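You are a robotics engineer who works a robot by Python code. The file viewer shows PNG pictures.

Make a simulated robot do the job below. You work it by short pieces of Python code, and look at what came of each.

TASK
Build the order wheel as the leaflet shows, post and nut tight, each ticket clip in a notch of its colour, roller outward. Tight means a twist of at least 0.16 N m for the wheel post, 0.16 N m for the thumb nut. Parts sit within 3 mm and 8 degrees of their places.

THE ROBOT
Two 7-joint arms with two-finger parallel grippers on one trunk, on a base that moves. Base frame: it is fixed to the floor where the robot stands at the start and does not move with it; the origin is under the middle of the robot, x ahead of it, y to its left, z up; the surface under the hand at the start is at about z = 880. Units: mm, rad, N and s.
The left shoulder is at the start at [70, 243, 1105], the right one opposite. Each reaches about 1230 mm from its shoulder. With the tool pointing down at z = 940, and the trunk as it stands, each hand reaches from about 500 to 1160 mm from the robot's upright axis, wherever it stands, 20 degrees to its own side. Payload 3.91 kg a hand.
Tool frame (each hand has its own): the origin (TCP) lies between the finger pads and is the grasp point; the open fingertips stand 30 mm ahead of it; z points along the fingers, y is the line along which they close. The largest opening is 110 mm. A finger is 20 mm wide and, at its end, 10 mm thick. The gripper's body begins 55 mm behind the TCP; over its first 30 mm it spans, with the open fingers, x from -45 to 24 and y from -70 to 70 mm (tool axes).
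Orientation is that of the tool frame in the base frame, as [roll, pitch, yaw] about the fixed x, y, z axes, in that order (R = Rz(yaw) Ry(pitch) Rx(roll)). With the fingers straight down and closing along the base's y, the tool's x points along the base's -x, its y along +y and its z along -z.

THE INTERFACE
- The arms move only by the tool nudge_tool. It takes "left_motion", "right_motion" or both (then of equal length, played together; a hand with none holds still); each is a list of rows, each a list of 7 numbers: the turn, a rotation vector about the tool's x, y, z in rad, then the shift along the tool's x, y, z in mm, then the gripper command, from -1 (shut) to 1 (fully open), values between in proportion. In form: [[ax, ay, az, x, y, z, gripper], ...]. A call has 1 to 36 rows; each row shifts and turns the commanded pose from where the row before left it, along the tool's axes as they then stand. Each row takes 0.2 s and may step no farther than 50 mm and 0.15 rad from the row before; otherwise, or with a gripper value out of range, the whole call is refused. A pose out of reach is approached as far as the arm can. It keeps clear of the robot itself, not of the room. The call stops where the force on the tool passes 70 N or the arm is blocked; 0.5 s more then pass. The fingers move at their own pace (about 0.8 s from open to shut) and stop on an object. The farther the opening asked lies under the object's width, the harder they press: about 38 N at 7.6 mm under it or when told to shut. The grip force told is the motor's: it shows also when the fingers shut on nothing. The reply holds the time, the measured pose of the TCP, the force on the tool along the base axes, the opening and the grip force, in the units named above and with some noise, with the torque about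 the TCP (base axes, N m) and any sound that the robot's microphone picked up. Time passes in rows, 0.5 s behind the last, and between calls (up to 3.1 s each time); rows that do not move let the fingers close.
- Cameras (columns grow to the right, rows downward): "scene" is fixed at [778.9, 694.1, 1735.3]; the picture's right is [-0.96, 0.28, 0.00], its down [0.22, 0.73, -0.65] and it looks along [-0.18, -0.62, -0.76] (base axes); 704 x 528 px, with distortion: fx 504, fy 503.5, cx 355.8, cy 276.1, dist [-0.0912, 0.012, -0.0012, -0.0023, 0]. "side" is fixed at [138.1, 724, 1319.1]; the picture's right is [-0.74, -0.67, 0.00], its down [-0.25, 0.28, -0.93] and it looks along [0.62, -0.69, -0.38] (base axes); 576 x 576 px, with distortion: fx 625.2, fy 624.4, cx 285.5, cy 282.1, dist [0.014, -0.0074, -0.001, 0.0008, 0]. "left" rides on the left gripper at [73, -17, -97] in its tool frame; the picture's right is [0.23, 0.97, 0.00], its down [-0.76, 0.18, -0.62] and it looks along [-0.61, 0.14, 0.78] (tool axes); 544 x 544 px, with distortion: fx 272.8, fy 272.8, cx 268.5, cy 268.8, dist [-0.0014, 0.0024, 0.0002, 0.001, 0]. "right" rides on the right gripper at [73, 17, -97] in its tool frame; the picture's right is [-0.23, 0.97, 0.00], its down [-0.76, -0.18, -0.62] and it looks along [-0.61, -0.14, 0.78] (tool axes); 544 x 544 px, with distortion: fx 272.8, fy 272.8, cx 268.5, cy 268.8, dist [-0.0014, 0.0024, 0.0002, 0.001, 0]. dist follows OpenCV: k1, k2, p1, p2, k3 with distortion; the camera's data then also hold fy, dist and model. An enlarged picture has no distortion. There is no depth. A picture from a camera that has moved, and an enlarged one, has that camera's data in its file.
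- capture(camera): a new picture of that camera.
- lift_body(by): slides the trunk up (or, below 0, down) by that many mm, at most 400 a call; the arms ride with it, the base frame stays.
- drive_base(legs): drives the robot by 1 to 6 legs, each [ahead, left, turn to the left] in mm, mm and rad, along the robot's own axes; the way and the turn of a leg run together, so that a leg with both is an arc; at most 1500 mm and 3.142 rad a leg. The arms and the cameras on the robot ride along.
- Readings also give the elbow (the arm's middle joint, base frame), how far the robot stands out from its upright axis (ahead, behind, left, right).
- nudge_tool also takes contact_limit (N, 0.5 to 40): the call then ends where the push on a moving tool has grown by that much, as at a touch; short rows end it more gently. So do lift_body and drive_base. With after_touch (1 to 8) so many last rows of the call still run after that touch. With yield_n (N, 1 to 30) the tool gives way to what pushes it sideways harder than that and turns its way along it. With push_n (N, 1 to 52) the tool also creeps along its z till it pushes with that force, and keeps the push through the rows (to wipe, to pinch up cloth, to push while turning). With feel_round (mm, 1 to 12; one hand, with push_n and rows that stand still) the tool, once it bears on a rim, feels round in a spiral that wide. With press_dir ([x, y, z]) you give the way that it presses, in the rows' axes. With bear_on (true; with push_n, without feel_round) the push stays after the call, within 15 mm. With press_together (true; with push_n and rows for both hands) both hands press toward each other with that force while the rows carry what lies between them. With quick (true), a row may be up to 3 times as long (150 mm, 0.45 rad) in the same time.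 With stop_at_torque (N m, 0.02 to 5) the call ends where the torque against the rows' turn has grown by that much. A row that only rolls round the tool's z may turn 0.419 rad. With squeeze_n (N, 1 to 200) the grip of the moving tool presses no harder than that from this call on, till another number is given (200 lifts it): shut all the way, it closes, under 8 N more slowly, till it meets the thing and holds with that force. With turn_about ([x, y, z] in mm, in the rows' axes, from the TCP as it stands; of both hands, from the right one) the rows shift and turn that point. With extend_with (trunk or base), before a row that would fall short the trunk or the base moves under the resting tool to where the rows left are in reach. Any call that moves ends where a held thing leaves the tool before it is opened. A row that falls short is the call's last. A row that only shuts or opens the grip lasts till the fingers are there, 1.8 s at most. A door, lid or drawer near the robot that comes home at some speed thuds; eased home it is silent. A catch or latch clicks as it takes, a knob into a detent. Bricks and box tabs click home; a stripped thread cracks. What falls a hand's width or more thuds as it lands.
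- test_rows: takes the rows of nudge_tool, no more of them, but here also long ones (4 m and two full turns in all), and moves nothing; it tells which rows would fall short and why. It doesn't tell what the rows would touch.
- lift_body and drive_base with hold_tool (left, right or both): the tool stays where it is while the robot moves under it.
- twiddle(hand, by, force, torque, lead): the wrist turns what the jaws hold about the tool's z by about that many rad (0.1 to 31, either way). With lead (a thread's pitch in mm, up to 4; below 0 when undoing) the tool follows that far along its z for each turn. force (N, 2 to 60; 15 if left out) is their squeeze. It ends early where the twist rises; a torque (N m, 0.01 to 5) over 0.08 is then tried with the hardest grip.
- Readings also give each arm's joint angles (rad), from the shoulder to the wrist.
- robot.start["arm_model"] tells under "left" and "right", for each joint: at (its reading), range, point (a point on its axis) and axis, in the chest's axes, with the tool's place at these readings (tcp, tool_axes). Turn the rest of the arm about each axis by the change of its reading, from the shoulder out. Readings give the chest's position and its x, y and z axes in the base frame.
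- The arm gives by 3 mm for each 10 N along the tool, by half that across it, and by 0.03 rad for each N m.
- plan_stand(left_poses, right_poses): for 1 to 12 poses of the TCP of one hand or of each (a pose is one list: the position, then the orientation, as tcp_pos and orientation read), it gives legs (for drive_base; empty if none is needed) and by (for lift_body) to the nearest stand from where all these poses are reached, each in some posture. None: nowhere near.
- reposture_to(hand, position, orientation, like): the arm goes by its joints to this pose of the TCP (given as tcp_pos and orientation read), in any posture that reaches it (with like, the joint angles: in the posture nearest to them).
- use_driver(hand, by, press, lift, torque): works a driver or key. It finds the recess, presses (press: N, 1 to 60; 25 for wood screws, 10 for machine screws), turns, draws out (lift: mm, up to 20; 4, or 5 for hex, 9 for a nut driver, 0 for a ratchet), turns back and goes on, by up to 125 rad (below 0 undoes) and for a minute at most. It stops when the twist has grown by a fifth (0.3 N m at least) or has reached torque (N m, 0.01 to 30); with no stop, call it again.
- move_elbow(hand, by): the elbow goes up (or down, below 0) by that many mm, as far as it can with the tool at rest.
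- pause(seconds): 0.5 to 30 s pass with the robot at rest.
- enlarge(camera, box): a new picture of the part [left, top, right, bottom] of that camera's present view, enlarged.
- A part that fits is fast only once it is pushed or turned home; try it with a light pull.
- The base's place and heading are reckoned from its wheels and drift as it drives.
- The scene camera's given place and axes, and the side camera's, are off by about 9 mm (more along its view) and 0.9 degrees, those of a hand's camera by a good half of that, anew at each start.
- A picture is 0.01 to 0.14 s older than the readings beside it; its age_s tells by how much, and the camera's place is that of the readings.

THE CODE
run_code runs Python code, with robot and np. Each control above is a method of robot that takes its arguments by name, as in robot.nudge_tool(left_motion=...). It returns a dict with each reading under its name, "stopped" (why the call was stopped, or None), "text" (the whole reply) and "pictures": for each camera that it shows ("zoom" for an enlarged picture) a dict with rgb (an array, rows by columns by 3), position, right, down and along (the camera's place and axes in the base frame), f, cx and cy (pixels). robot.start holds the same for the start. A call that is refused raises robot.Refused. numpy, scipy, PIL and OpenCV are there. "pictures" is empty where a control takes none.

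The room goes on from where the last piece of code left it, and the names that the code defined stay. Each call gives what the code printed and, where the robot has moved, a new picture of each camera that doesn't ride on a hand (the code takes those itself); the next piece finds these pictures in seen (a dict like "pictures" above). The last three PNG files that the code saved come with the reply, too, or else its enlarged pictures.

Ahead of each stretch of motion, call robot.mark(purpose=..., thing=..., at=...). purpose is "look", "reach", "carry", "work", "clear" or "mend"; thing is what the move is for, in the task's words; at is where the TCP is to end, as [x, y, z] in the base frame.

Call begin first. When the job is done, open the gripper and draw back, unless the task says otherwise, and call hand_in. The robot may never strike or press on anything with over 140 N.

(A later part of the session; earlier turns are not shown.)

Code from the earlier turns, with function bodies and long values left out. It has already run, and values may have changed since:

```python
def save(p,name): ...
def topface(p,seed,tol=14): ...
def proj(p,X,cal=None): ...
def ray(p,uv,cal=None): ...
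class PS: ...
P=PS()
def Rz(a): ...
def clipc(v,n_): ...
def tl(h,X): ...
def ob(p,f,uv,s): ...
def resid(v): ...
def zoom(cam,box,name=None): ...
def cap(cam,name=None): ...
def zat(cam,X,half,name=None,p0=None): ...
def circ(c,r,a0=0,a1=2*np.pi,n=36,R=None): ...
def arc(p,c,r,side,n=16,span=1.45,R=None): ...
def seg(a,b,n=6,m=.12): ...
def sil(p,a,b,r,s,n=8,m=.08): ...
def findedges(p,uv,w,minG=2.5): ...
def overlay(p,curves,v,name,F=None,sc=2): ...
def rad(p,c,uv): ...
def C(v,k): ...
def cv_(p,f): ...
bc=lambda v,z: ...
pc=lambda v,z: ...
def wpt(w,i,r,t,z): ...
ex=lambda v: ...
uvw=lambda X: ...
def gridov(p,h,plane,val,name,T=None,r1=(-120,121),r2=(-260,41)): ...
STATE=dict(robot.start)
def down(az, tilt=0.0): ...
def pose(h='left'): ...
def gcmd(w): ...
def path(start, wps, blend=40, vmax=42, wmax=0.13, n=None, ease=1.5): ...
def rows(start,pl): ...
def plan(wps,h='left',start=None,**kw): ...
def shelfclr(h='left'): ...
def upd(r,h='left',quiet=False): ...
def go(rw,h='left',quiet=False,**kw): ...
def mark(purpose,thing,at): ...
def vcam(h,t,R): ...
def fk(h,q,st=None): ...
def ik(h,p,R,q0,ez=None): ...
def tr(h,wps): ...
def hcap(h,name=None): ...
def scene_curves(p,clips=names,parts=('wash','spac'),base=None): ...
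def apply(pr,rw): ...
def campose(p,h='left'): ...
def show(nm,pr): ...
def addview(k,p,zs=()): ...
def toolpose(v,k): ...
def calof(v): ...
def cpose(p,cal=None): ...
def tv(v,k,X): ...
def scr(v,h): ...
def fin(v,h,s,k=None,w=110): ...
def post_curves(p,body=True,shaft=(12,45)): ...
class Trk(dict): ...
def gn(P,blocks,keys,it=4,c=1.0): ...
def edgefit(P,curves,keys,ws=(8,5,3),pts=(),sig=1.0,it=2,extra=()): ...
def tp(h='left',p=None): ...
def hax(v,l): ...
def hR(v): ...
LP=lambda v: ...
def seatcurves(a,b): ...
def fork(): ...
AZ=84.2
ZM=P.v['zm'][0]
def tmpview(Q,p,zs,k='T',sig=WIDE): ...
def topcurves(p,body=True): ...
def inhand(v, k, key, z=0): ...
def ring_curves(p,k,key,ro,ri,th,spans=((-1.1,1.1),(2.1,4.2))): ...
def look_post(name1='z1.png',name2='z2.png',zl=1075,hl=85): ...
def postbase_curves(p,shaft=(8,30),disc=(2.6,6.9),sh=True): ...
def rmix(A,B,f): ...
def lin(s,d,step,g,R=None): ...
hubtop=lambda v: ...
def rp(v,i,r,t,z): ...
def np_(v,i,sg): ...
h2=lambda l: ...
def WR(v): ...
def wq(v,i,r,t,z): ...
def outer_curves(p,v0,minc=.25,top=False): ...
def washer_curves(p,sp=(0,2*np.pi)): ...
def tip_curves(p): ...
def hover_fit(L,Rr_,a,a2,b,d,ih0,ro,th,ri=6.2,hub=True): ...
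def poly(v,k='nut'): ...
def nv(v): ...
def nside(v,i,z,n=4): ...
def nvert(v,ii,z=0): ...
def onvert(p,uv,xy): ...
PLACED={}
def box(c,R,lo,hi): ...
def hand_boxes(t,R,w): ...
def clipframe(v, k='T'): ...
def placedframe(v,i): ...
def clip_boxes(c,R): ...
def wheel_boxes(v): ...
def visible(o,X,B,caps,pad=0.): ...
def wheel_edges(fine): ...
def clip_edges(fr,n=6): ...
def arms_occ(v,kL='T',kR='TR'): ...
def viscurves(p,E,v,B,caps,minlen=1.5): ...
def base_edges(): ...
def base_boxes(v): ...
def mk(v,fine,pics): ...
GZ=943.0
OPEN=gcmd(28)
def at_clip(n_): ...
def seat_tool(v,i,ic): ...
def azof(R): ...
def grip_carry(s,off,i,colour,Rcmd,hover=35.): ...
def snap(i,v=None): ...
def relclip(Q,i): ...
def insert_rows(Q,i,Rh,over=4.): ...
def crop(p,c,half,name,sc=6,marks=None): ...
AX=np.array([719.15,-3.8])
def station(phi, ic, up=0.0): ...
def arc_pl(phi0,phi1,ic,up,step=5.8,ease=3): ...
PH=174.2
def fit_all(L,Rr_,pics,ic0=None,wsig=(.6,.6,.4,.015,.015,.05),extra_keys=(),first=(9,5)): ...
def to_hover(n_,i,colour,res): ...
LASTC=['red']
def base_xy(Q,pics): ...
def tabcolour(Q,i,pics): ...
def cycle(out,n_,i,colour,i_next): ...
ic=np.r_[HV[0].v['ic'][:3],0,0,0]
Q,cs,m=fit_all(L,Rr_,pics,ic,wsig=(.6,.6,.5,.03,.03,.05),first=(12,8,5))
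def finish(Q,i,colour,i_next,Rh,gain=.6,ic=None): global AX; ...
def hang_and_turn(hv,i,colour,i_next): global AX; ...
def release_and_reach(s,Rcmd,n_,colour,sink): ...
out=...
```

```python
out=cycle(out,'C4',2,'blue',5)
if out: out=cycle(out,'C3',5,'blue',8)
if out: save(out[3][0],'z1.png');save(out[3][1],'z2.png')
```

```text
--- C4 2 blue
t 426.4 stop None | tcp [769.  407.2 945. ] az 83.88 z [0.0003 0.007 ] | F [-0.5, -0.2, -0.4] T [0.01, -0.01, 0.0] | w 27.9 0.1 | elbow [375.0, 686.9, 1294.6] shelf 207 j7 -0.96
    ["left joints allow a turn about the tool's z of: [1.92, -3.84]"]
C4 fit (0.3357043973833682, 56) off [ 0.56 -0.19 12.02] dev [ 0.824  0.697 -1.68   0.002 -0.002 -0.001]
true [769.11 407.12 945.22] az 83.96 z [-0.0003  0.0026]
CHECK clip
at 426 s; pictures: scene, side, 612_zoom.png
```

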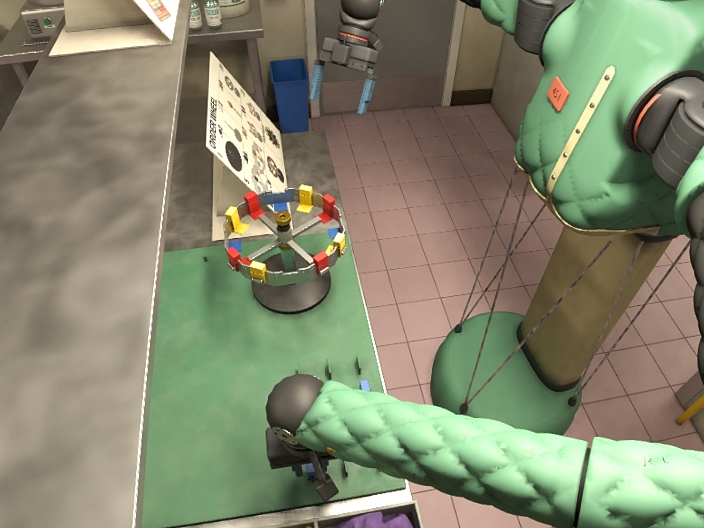

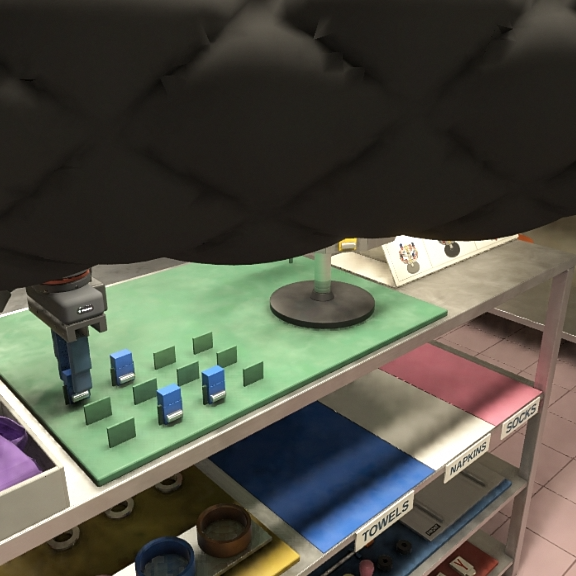

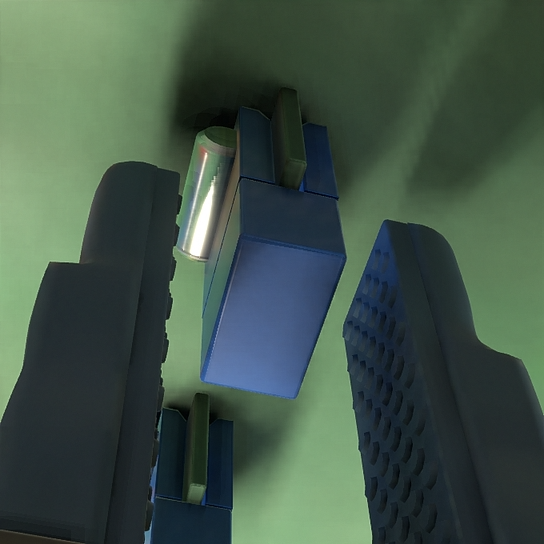

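```python
def grip_carry(s,off,i,colour,Rcmd,hover=35.):
    dz=(off[2]-9.7)*.8
    Rc=rmix(Rcmd,rmix(s[1],pose()[1],.3),.4);p0=s[0]+s[1]@[off[0]*.8,off[1]*.8,dz];off[2]-=dz
    go(rows((s[0],Rc),[(p0,down(AZ),gcmd(21))])+[[0,0,0,0,0,0,-1]])
    p0=s[0]+s[1]@[off[0],off[1],dz]
    w=STATE['left_grip_width']
    if not 10.5<w<15.5: print('BAD GRIP');return None
    t,Rt=seat_tool(P.v,i,np.r_[0.3,-.4,off[2],0,0,0]);Rh=down(azof(Rt));mark('carry',colour+' ticket clip',t)
    d_=p0[:2]-t[:2];d_/=np.linalg.norm(d_);u=t[:2]-AX;u/=np.linalg.norm(u)
    via=t[:2]+d_*135+u*18
    wps=[(p0+[0,0,62],down(AZ),-1),((*via,1129),Rh,-1),((*t[:2],1129),Rh,-1),(t+[0,0,hover],Rh,-1)]
    pl=path((p0,down(AZ),-1),wps,blend=[22,40,12],vmax=38,ease=2.5)
    for q in pl:
        r_=np.linalg.norm(q[0][:2]-AX)
        if r_<150 and np.linalg.norm(q[0][:2]-t[:2])>15 and q[0][2]<1123: print('path low',r_,q[0]);return None
    go(rows((p0,down(AZ)),pl));return Rh
def to_hover(n_,i,colour,res):
    s,off,a,cs,Q,m=res
    if m[0]>.6 or m[1]<30 or np.abs(off[:2]).max()>3 or not 6.5<off[2]<13.5: print('CHECK clip');return None
    Rh=grip_carry(s,off,i,colour,down(AZ))
    if Rh is None: return None
    L,Rr_,pics=snap(i);Q,cs,m=fit_all(L,Rr_,pics,np.r_[0.3,-.4,off[2]-.3,0,0,0]);bot,rot=relclip(Q,i)
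    return Q,cs,m,pics,Rh,bot,rot
out=None
hv=to_hover('C4',2,'blue',at_clip('C4'))
if hv:
    tc=tabcolour(hv[0],2,hv[3]);print(tc)
    if tc[0]=='blue': out=hang_and_turn(hv,2,'blue',5)
if out: out=cycle(out,'C3',5,'blue',8)
if out: save(out[3][0],'z1.png');save(out[3][1],'z2.png')
```

```text
C4 fit (0.3220237776858187, 56) off [ 0.57 -0.19 12.01] dev [ 0.815  0.695 -1.668  0.002 -0.002 -0.001]
true [769.11 407.12 945.21] az 83.97 z [-0.0002  0.0026]
t 427.0 stop None | tcp [768.4 407.  942.4] az 84.40 z [-0.0001  0.005 ] | F [0.1, -0.9, 0.3] T [-0.02, -0.02, 0.02] | w 12.9 38.3 | elbow [377.8, 690.3, 1292.8] shelf 209 j7 -0.953
    ["left joints allow a turn about the tool's z of: [1.92, -3.84]"]
t 430.8 stop None | tcp [ 609.4    4.6 1116.4] az 85.49 z [0.0029 0.0038] | F [0.1, 0.9, -0.9] T [0.01, -0.05, 0.02] | w 12.9 38.3 | elbow [540.8, 499.4, 1383.8] shelf 189 j7 -0.117
    ["left joints allow a turn about the tool's z of: [2.793, -3.142]"]
fit (0.4350214269127665, 1823) wheel [ 719.7302   -3.3824 1025.7727   -0.0015   -0.        2.011 ] dev [ 0.175  0.226  0.695 -0.001 -0.    -0.001]
ic [ 1.281 -0.433  9.391 -0.003 -0.002 -0.003] | foot off (radial,tang,up) [ 0.03 -0.23 34.95] top off [ 0.21 -0.23 34.95] rot [0.0001 0.0047 0.0098]
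('blue', array([41., 63., 98.]))
base [719.44  -4.  ]
t 433.0 stop None | tcp [ 609.1    5.1 1079.6] az 85.43 z [0.0009 0.0039] | F [-1.3, -0.3, 0.8] T [-0.04, 0.05, 0.0] | w 12.9 38.0 | elbow [543.4, 498.7, 1368.0] shelf 200 j7 -0.113
    ["left joints allow a turn about the tool's z of: [2.793, -3.142]"]
t 437.8 stop None | tcp [ 730.   108.8 1078.4] az -5.90 z [-0.0009  0.0007] | F [0.1, 0.6, 1.1] T [-0.04, -0.02, 0.01] | w 12.9 37.9 | elbow [508.7, 558.6, 1349.2] shelf 105 j7 -2.039
    ["left joints allow a turn about the tool's z of: [0.873, -5.061]"]
fit (0.38193059109418737, 1334) wheel [ 718.6417   -3.4927 1025.7842   -0.007     0.0027    0.4244] dev [ 0.292  0.554  1.114 -0.002  0.002 -0.002]
ic [ 1.008 -0.517  9.415 -0.003  0.003 -0.   ] | foot off (radial,tang,up) [ 0.84 -0.59  0.16] top off [ 0.7  -0.51  0.16] rot [-0.0021 -0.0035 -0.0001]
--- C3 5 blue
t 443.1 stop None | tcp [763.4 347.4 941. ] az 84.00 z [ 0.0056 -0.0006] | F [-0.3, 0.8, -0.7] T [-0.04, 0.01, 0.01] | w 28.2 0.0 | elbow [402.5, 667.5, 1295.0] shelf 211 j7 -0.852
    ["left joints allow a turn about the tool's z of: [2.094, -3.84]"]
C3 fit (0.28088070598618575, 56) off [-1.07 -0.25  8.92] dev [ 1.244  0.153  0.143  0.002 -0.002 -0.   ]
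true [763.03 347.25 942.11] az 84.05 z [ 0.0021 -0.0054]
t 443.8 stop None | tcp [763.  345.  942.4] az 84.00 z [ 0.0036 -0.0004] | F [0.2, 0.4, 0.4] T [0.01, 0.0, -0.02] | w 13.0 38.0 | elbow [407.0, 669.5, 1294.6] shelf 209 j7 -0.85
    ["left joints allow a turn about the tool's z of: [2.094, -3.84]"]
t 447.2 stop None | tcp [ 608.5    4.9 1114.7] az 84.57 z [-0.0051  0.0055] | F [-0.3, -0.1, -1.0] T [-0.01, 0.02, 0.02] | w 13.0 38.1 | elbow [541.5, 498.9, 1388.4] shelf 189 j7 -0.136
    ["left joints allow a turn about the tool's z of: [2.793, -3.142]"]
fit (0.39615416467543646, 1770) wheel [ 718.6771   -3.4038 1025.8381   -0.0016   -0.0004    0.422 ] dev [ 2.225  0.793 -0.458 -0.003 -0.001 -0.001]
ic [ 0.849 -0.417  9.374 -0.002 -0.002 -0.002] | foot off (radial,tang,up) [-0.36  1.9  34.27] top off [-0.41  1.95 34.27] rot [-0.0013 -0.0013  0.0095]
tab ('blue', array([40., 63., 99.]))
base [719.44  -3.98]
t 449.9 stop None | tcp [ 607.9    5.6 1079.9] az 83.94 z [0.002  0.0038] | F [-0.5, -0.7, 0.1] T [-0.02, 0.0, 0.02] | w 13.0 37.6 | elbow [545.0, 498.7, 1369.8] shelf 202 j7 -0.136
    ["left joints allow a turn about the tool's z of: [2.793, -3.142]"]
t 454.1 stop None | tcp [ 729.7  106.5 1081.9] az -5.96 z [0.0021 0.0004] | F [-0.7, 1.0, 0.3] T [0.0, -0.01, 0.01] | w 13.0 38.1 | elbow [508.1, 554.7, 1358.2] shelf 104 j7 -2.039
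    ["left joints allow a turn about the tool's z of: [0.873, -5.061]"]
fit (0.3697149745528896, 1301) wheel [ 719.7666   -3.7997 1025.7008   -0.0014    0.0005   -1.1281] dev [-1.708  0.545 -0.448 -0.004  0.003 -0.004]
ic [ 0.404 -0.438  9.498 -0.001  0.009  0.004] | foot off (radial,tang,up) [-0.08 -0.92  1.64] top off [ 0.05 -0.45  1.63] rot [-0.0118  0.0032 -0.0229]
at 454 s; pictures: scene, side, z1.png, z2.png
```

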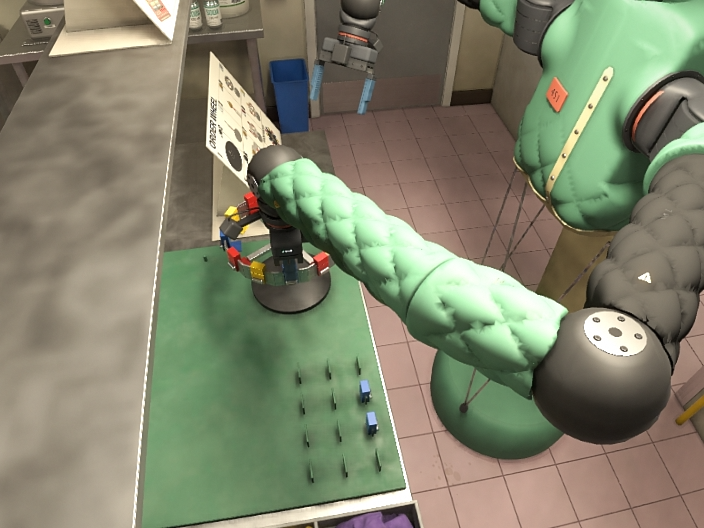

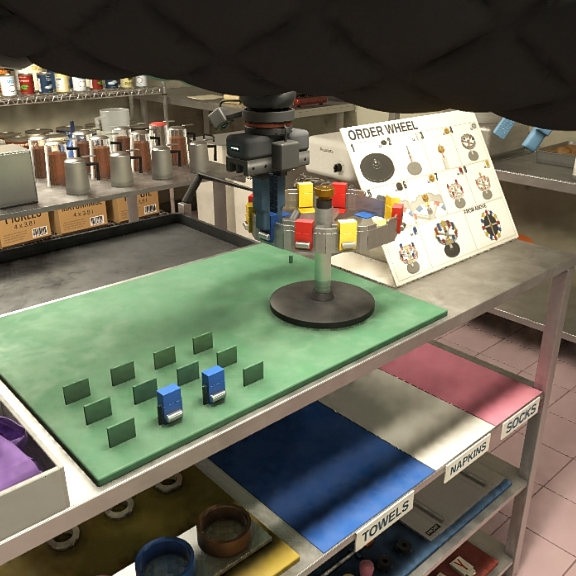

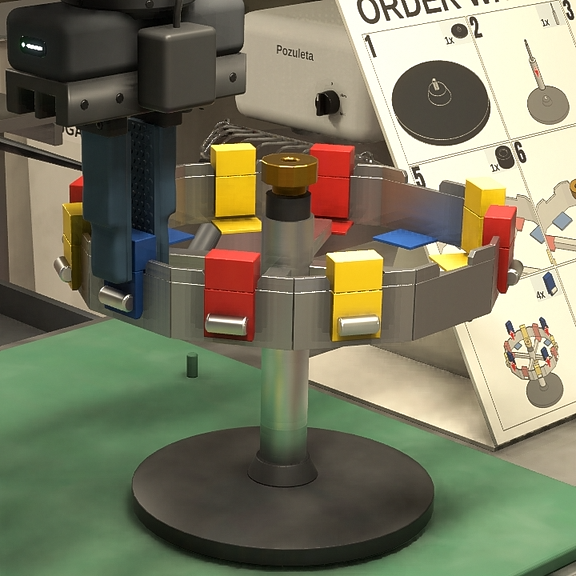

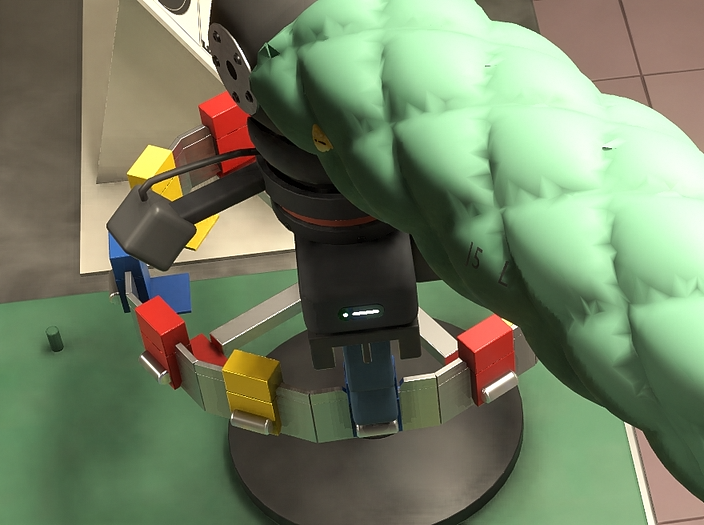

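```python
out=cycle(out,'A3',8,'blue',11)
if out: out=cycle(out,'A2',11,'blue',None)
if out: save(out[3][0],'z1.png');save(out[3][5],'z2.png');print(out[2])
```

```text
--- A3 8 blue
t 459.4 stop None | tcp [652.9 357.1 943.6] az 84.22 z [ 0.    -0.004] | F [-0.4, 0.5, -0.5] T [0.04, 0.02, 0.03] | w 28.1 0.1 | elbow [338.3, 718.7, 1297.7] shelf 272 j7 -0.738
    ["left joints allow a turn about the tool's z of: [2.269, -3.665]"]
A3 fit (0.3038008824927913, 56) off [ 0.16 -2.23 10.21] dev [-0.003 -0.701  0.279  0.004 -0.003 -0.   ]
true [653.69 357.53 943.41] az 84.23 z [-0.0024 -0.0076]
t 460.0 stop None | tcp [650.4 357.5 942.6] az 84.11 z [0.0021 0.0048] | F [-0.3, 0.7, 0.2] T [-0.03, -0.01, -0.01] | w 13.3 38.2 | elbow [338.3, 718.7, 1297.7] shelf 275 j7 -0.731
    ["left joints allow a turn about the tool's z of: [2.269, -3.665]"]
t 463.4 stop None | tcp [ 607.8    4.  1115.1] az 85.26 z [ 0.0026 -0.0002] | F [-0.7, 0.9, -0.6] T [-0.01, -0.02, -0.02] | w 13.3 38.3 | elbow [540.9, 500.4, 1383.9] shelf 191 j7 -0.119
    ["left joints allow a turn about the tool's z of: [2.793, -3.142]"]
fit (0.3996242842970398, 1730) wheel [ 719.7462   -3.6428 1025.7719   -0.0017    0.0007   -1.1372] dev [ 0.934  0.833  0.598 -0.001 -0.001 -0.001]
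ic [ 1.272 -0.531  9.184 -0.001 -0.002 -0.   ] | foot off (radial,tang,up) [ 0.27  1.6  34.38] top off [ 0.48  1.52 34.38] rot [0.0022 0.0055 0.009 ]
tab ('blue', array([ 43.,  65., 102.]))
base [719.45  -3.99]
t 465.7 stop None | tcp [ 608.6    4.6 1080.3] az 84.68 z [-0.0022  0.0042] | F [-1.3, 0.7, -0.2] T [0.01, 0.02, 0.05] | w 13.3 38.1 | elbow [545.1, 495.1, 1366.9] shelf 200 j7 -0.124
    ["left joints allow a turn about the tool's z of: [2.793, -3.142]"]
t 470.6 stop None | tcp [ 729.1  108.3 1079.6] az -5.84 z [0.0005 0.0046] | F [0.1, -0.6, -0.4] T [-0.07, 0.05, 0.0] | w 13.3 37.8 | elbow [507.6, 557.3, 1353.8] shelf 105 j7 -2.037
    ["left joints allow a turn about the tool's z of: [0.873, -5.061]"]
fit (0.3369646977456451, 1269) wheel [ 719.3293   -3.6599 1025.7726   -0.0022    0.0005   -2.709 ] dev [ 0.348  0.959 -1.062 -0.005  0.004 -0.003]
ic [ 0.878 -0.489  9.375 -0.002  0.001  0.002] | foot off (radial,tang,up) [ 0.66 -0.33  0.71] top off [ 0.68 -0.25  0.71] rot [-0.002   0.0004 -0.0111]
--- A2 11 blue
t 475.8 stop None | tcp [644.9 298.2 942.9] az 84.17 z [-0.0016  0.0002] | F [0.0, -0.6, 0.5] T [-0.03, -0.02, 0.03] | w 27.8 0.1 | elbow [372.5, 692.6, 1297.1] shelf 274 j7 -0.616
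    ["left joints allow a turn about the tool's z of: [2.269, -3.665]"]
A2 fit (0.27317663327677605, 55) off [-1.39 -0.99 10.19] dev [-0.058 -0.453 -0.666  0.001 -0.002 -0.   ]
true [646.13 297.4  943.39] az 84.21 z [-0.004  -0.0019]
t 476.5 stop None | tcp [644.9 295.7 942.6] az 84.17 z [-0.0036  0.0004] | F [0.7, -0.7, -0.8] T [0.01, -0.01, 0.0] | w 12.9 37.9 | elbow [376.6, 689.4, 1297.8] shelf 273 j7 -0.611
    ["left joints allow a turn about the tool's z of: [2.269, -3.665]"]
t 479.7 stop None | tcp [ 608.6    4.8 1114.3] az 84.63 z [-0.0023  0.0032] | F [0.4, 0.1, -0.8] T [-0.03, 0.01, 0.0] | w 12.9 38.2 | elbow [542.5, 498.8, 1384.4] shelf 189 j7 -0.134
    ["left joints allow a turn about the tool's z of: [2.793, -3.142]"]
fit (0.39744987242822677, 1658) wheel [ 719.4138   -3.5641 1025.7198   -0.0009    0.0009   -2.7096] dev [ 0.691 -0.782  0.112 -0.003  0.    -0.002]
ic [ 0.407 -0.467  9.476 -0.004 -0.     0.001] | foot off (radial,tang,up) [ 0.11  0.8  34.06] top off [ 0.26  0.89 34.06] rot [-0.0024  0.0038 -0.0016]
tab ('blue', array([36., 58., 92.]))
base [719.46  -3.98]
t 482.2 stop None | tcp [ 606.9    5.2 1080.4] az 84.63 z [-0.0023  0.0032] | F [0.0, 0.0, 0.0] T [0.02, 0.0, 0.01] | w 12.9 38.1 | elbow [542.2, 495.6, 1371.6] shelf 202 j7 -0.126
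    ["left joints allow a turn about the tool's z of: [2.793, -3.142]"]
fit (0.4170817797168418, 1460) wheel [ 719.732    -3.5651 1025.764    -0.0015    0.0004   -2.6981] dev [ 0.291 -1.4    0.183 -0.001 -0.002 -0.002]
ic [ 0.249 -0.403  9.74  -0.003 -0.004  0.003] | foot off (radial,tang,up) [ 0.52 -0.12  0.02] top off [ 0.66 -0.24  0.02] rot [ 0.0028  0.0036 -0.0142]
0.3160487113883576
at 482 s; pictures: scene, side, z1.png, z2.png
```

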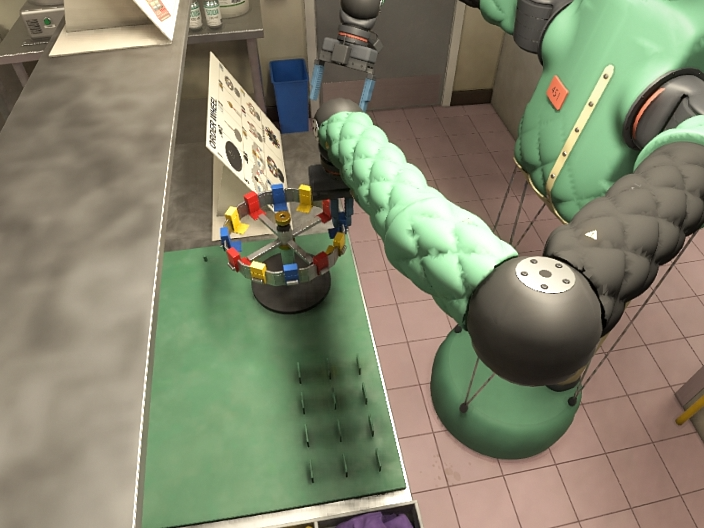

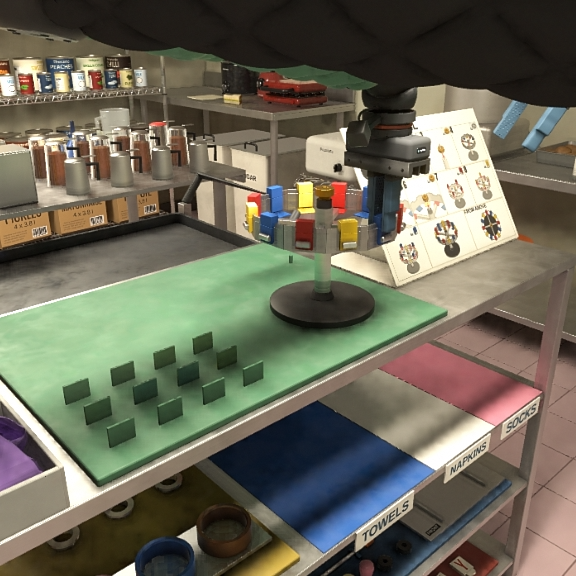

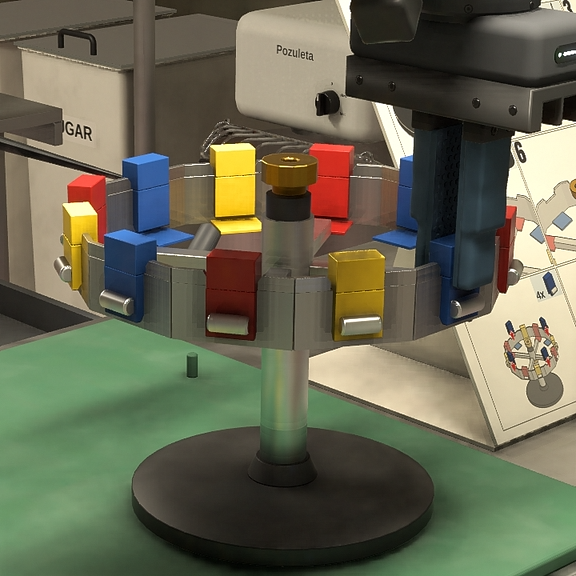

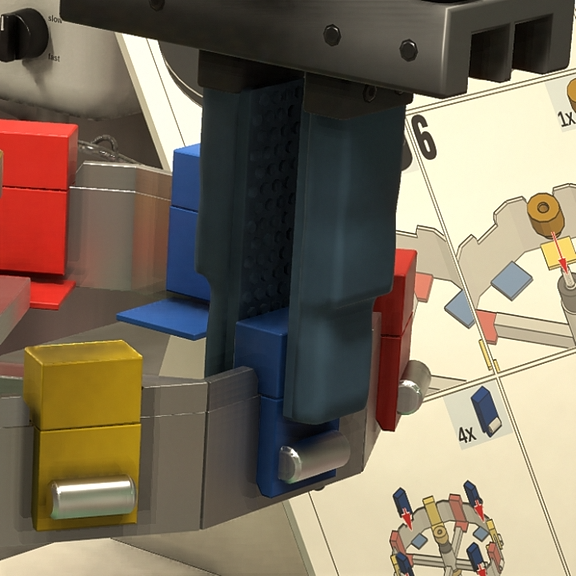

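```python
s=out[0];Rc=rmix(out[1],rmix(tp()[1],pose()[1],.4),.4);FIN=np.array([545,190,1190.])
mark('clear','blue ticket clip',FIN)
go([[0,0,0,0,0,0,OPEN]],quiet=True)
if STATE['left_grip_width']>24:
    rw=plan([(s[0]+[0,0,55],down(azof(Rc)),gcmd(32)),(FIN,down(azof(Rc)),1.)],start=(s[0],Rc),blend=22,vmax=36,ease=2.5)
    tx=robot.test_rows(left_motion=rw)['text'];print(tx)
    if tx.startswith('every'): go(rw)
L=hcap('left');Rr_=hcap('right')
pics=[zat('side',[*AX,1020],100),zat('scene',[*AX,1040],62),zat('right',[*AX,1020],100,p0=Rr_),zat('side',[*AX,1050],84),zat('scene',[*AX,1055],56)]
ek=['pc%d'%i for i in range(12)]
Q,cs,m=fit_all(L,Rr_,pics,None,extra_keys=ek)
for i in range(12):
    d_=Q.v['pc%d'%i];print(i,PLACED[i],'off',d_[:3].round(1),'deg',np.degrees(d_[3:]).round(1))
print('base',base_xy(Q,pics))
save(pics[3],'z1.png');save(pics[4],'z2.png');save(pics[2],'z3.png')
```

```text
every row is in reach
t 485.2 stop None | tcp [ 545.1  191.4 1190.7] az 84.63 z [-0.0008 -0.0019] | F [-0.7, 0.0, 1.2] T [0.0, 0.01, 0.0] | w 110.0 0.2 | elbow [388.3, 670.1, 1400.4] shelf 264 j7 -0.319
    ["left joints allow a turn about the tool's z of: [2.618, -3.316]"]
fit (0.26209209260759814, 4631) wheel [ 719.6765   -3.4911 1025.7185   -0.0021   -0.0003   -2.6986] dev [ 0.392 -0.03  -0.012 -0.     0.001  0.   ]
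0 red off [-0.5  0.5 -0.1] deg [ 0.2  0.  -0.2]
1 yellow off [-0.5  0.3  0. ] deg [ 0.6 -0.3 -0. ]
2 blue off [0.2 0.4 0. ] deg [ 0.1 -0.4  1. ]
3 red off [-0.4  0.4 -0.1] deg [-0.4 -0.6  0.3]
4 yellow off [-0.4  0.6  0.1] deg [-0.3 -0.3 -0.5]
5 blue off [-0.4  0.2  0.1] deg [-0.8 -0.4 -1.1]
6 red off [0.6 0.8 0.2] deg [-1.  -0.1 -0.6]
7 yellow off [-0.   0.1  0.2] deg [-1.   0.1  0.4]
8 blue off [0.6 0.1 0.3] deg [-0.   0.6 -1.4]
9 red off [-0.4  0.2  0.2] deg [0.6 0.9 1. ]
10 yellow off [-0.3  0.2  0.3] deg [ 0.6  0.2 -0.6]
11 blue off [ 0.6 -0.6  0.3] deg [ 0.8  0.4 -0.8]
base [719.4061  -3.8723]
at 485 s; pictures: scene, side, z1.png, z2.png, z3.png
```

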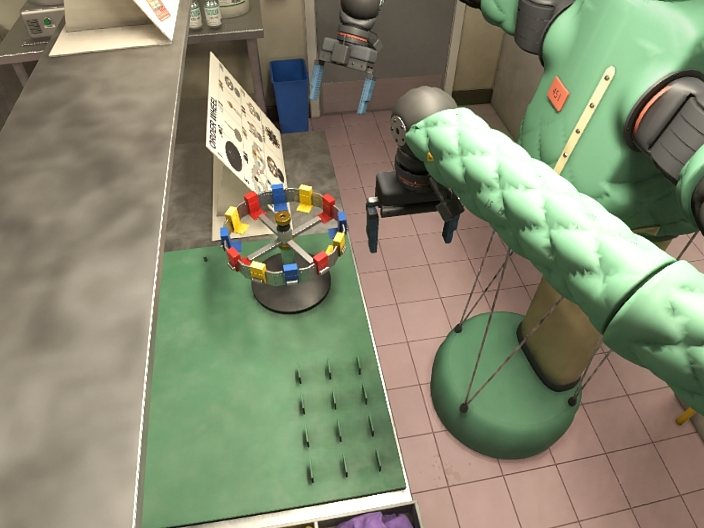

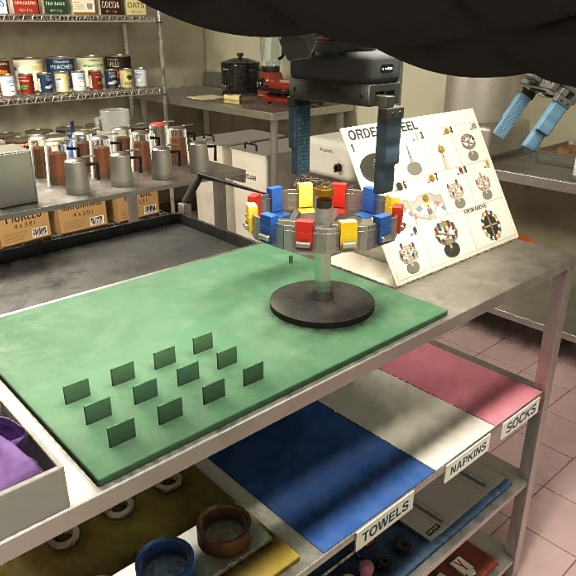

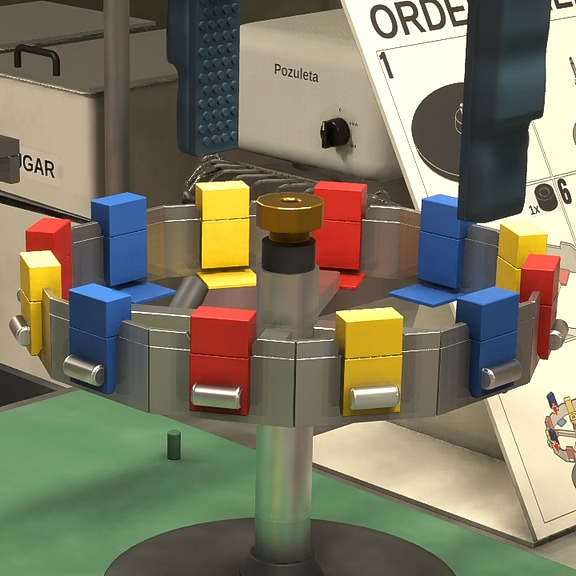

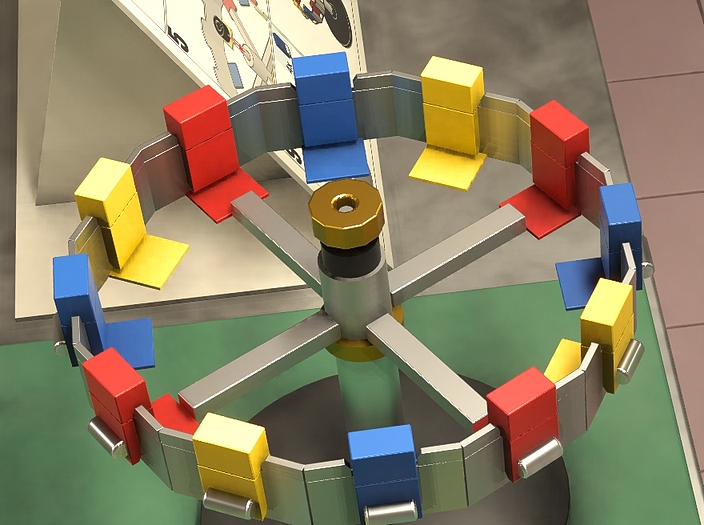

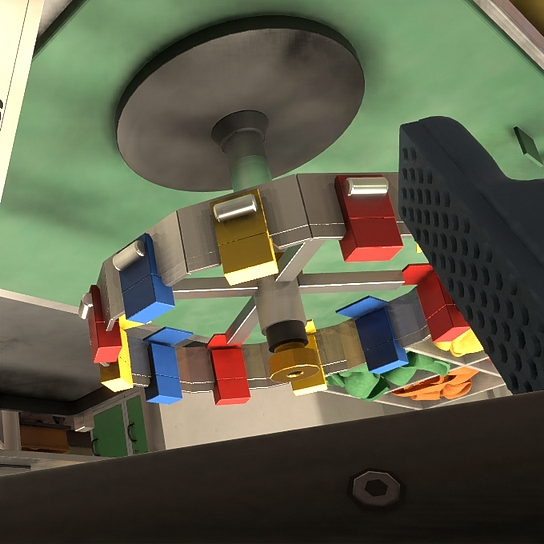

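```python
a=zat('side',[*AX,1072],48,'z1.png');b=zat('side',[*AX,930],48,'z2.png');d=zat('scene',[*AX,1080],44)
cs=[(p,lambda v:circ(v['nt'],14.7,n=30)) for p in (a,d)]
Q2=fork();Q2.add('nt',[*AX,1089.2],[2,2,2]);print(edgefit(Q2,cs,['nt'],(8,5,3)),Q2.v['nt'],'expected top',hax(P.v,P.v['pl'][0])[2]+908.15-ZM)
```

```text
(0.6390655594482929, 60) [ 719.0442   -3.2854 1089.5293] expected top 1089.2277155203487
at 485 s; pictures: z1.png, z2.png
```

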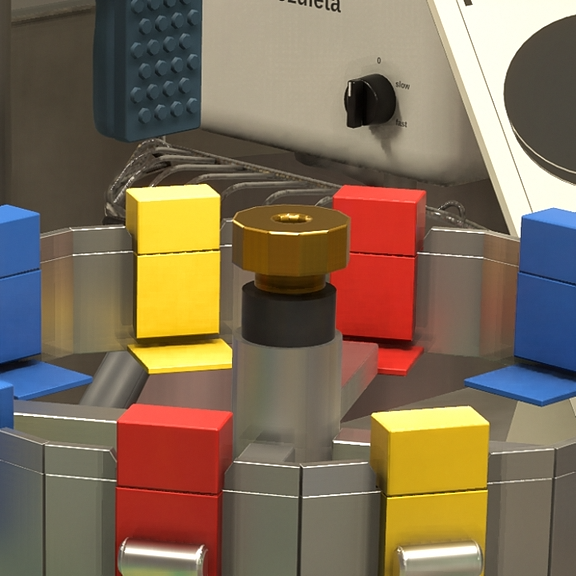

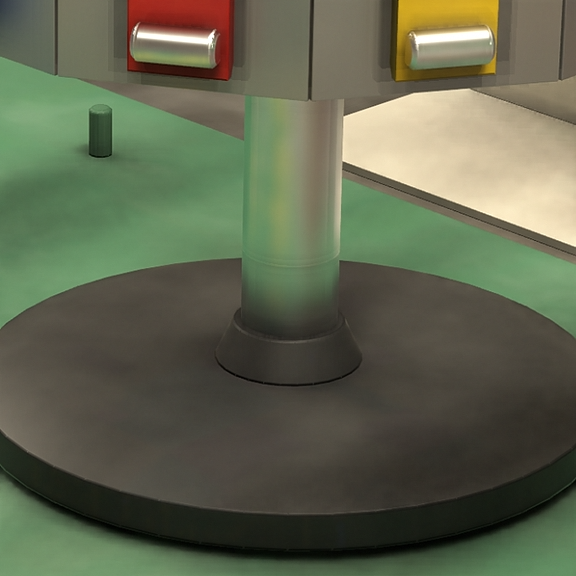

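Request:
hand_in()

```text
Handed in.
```

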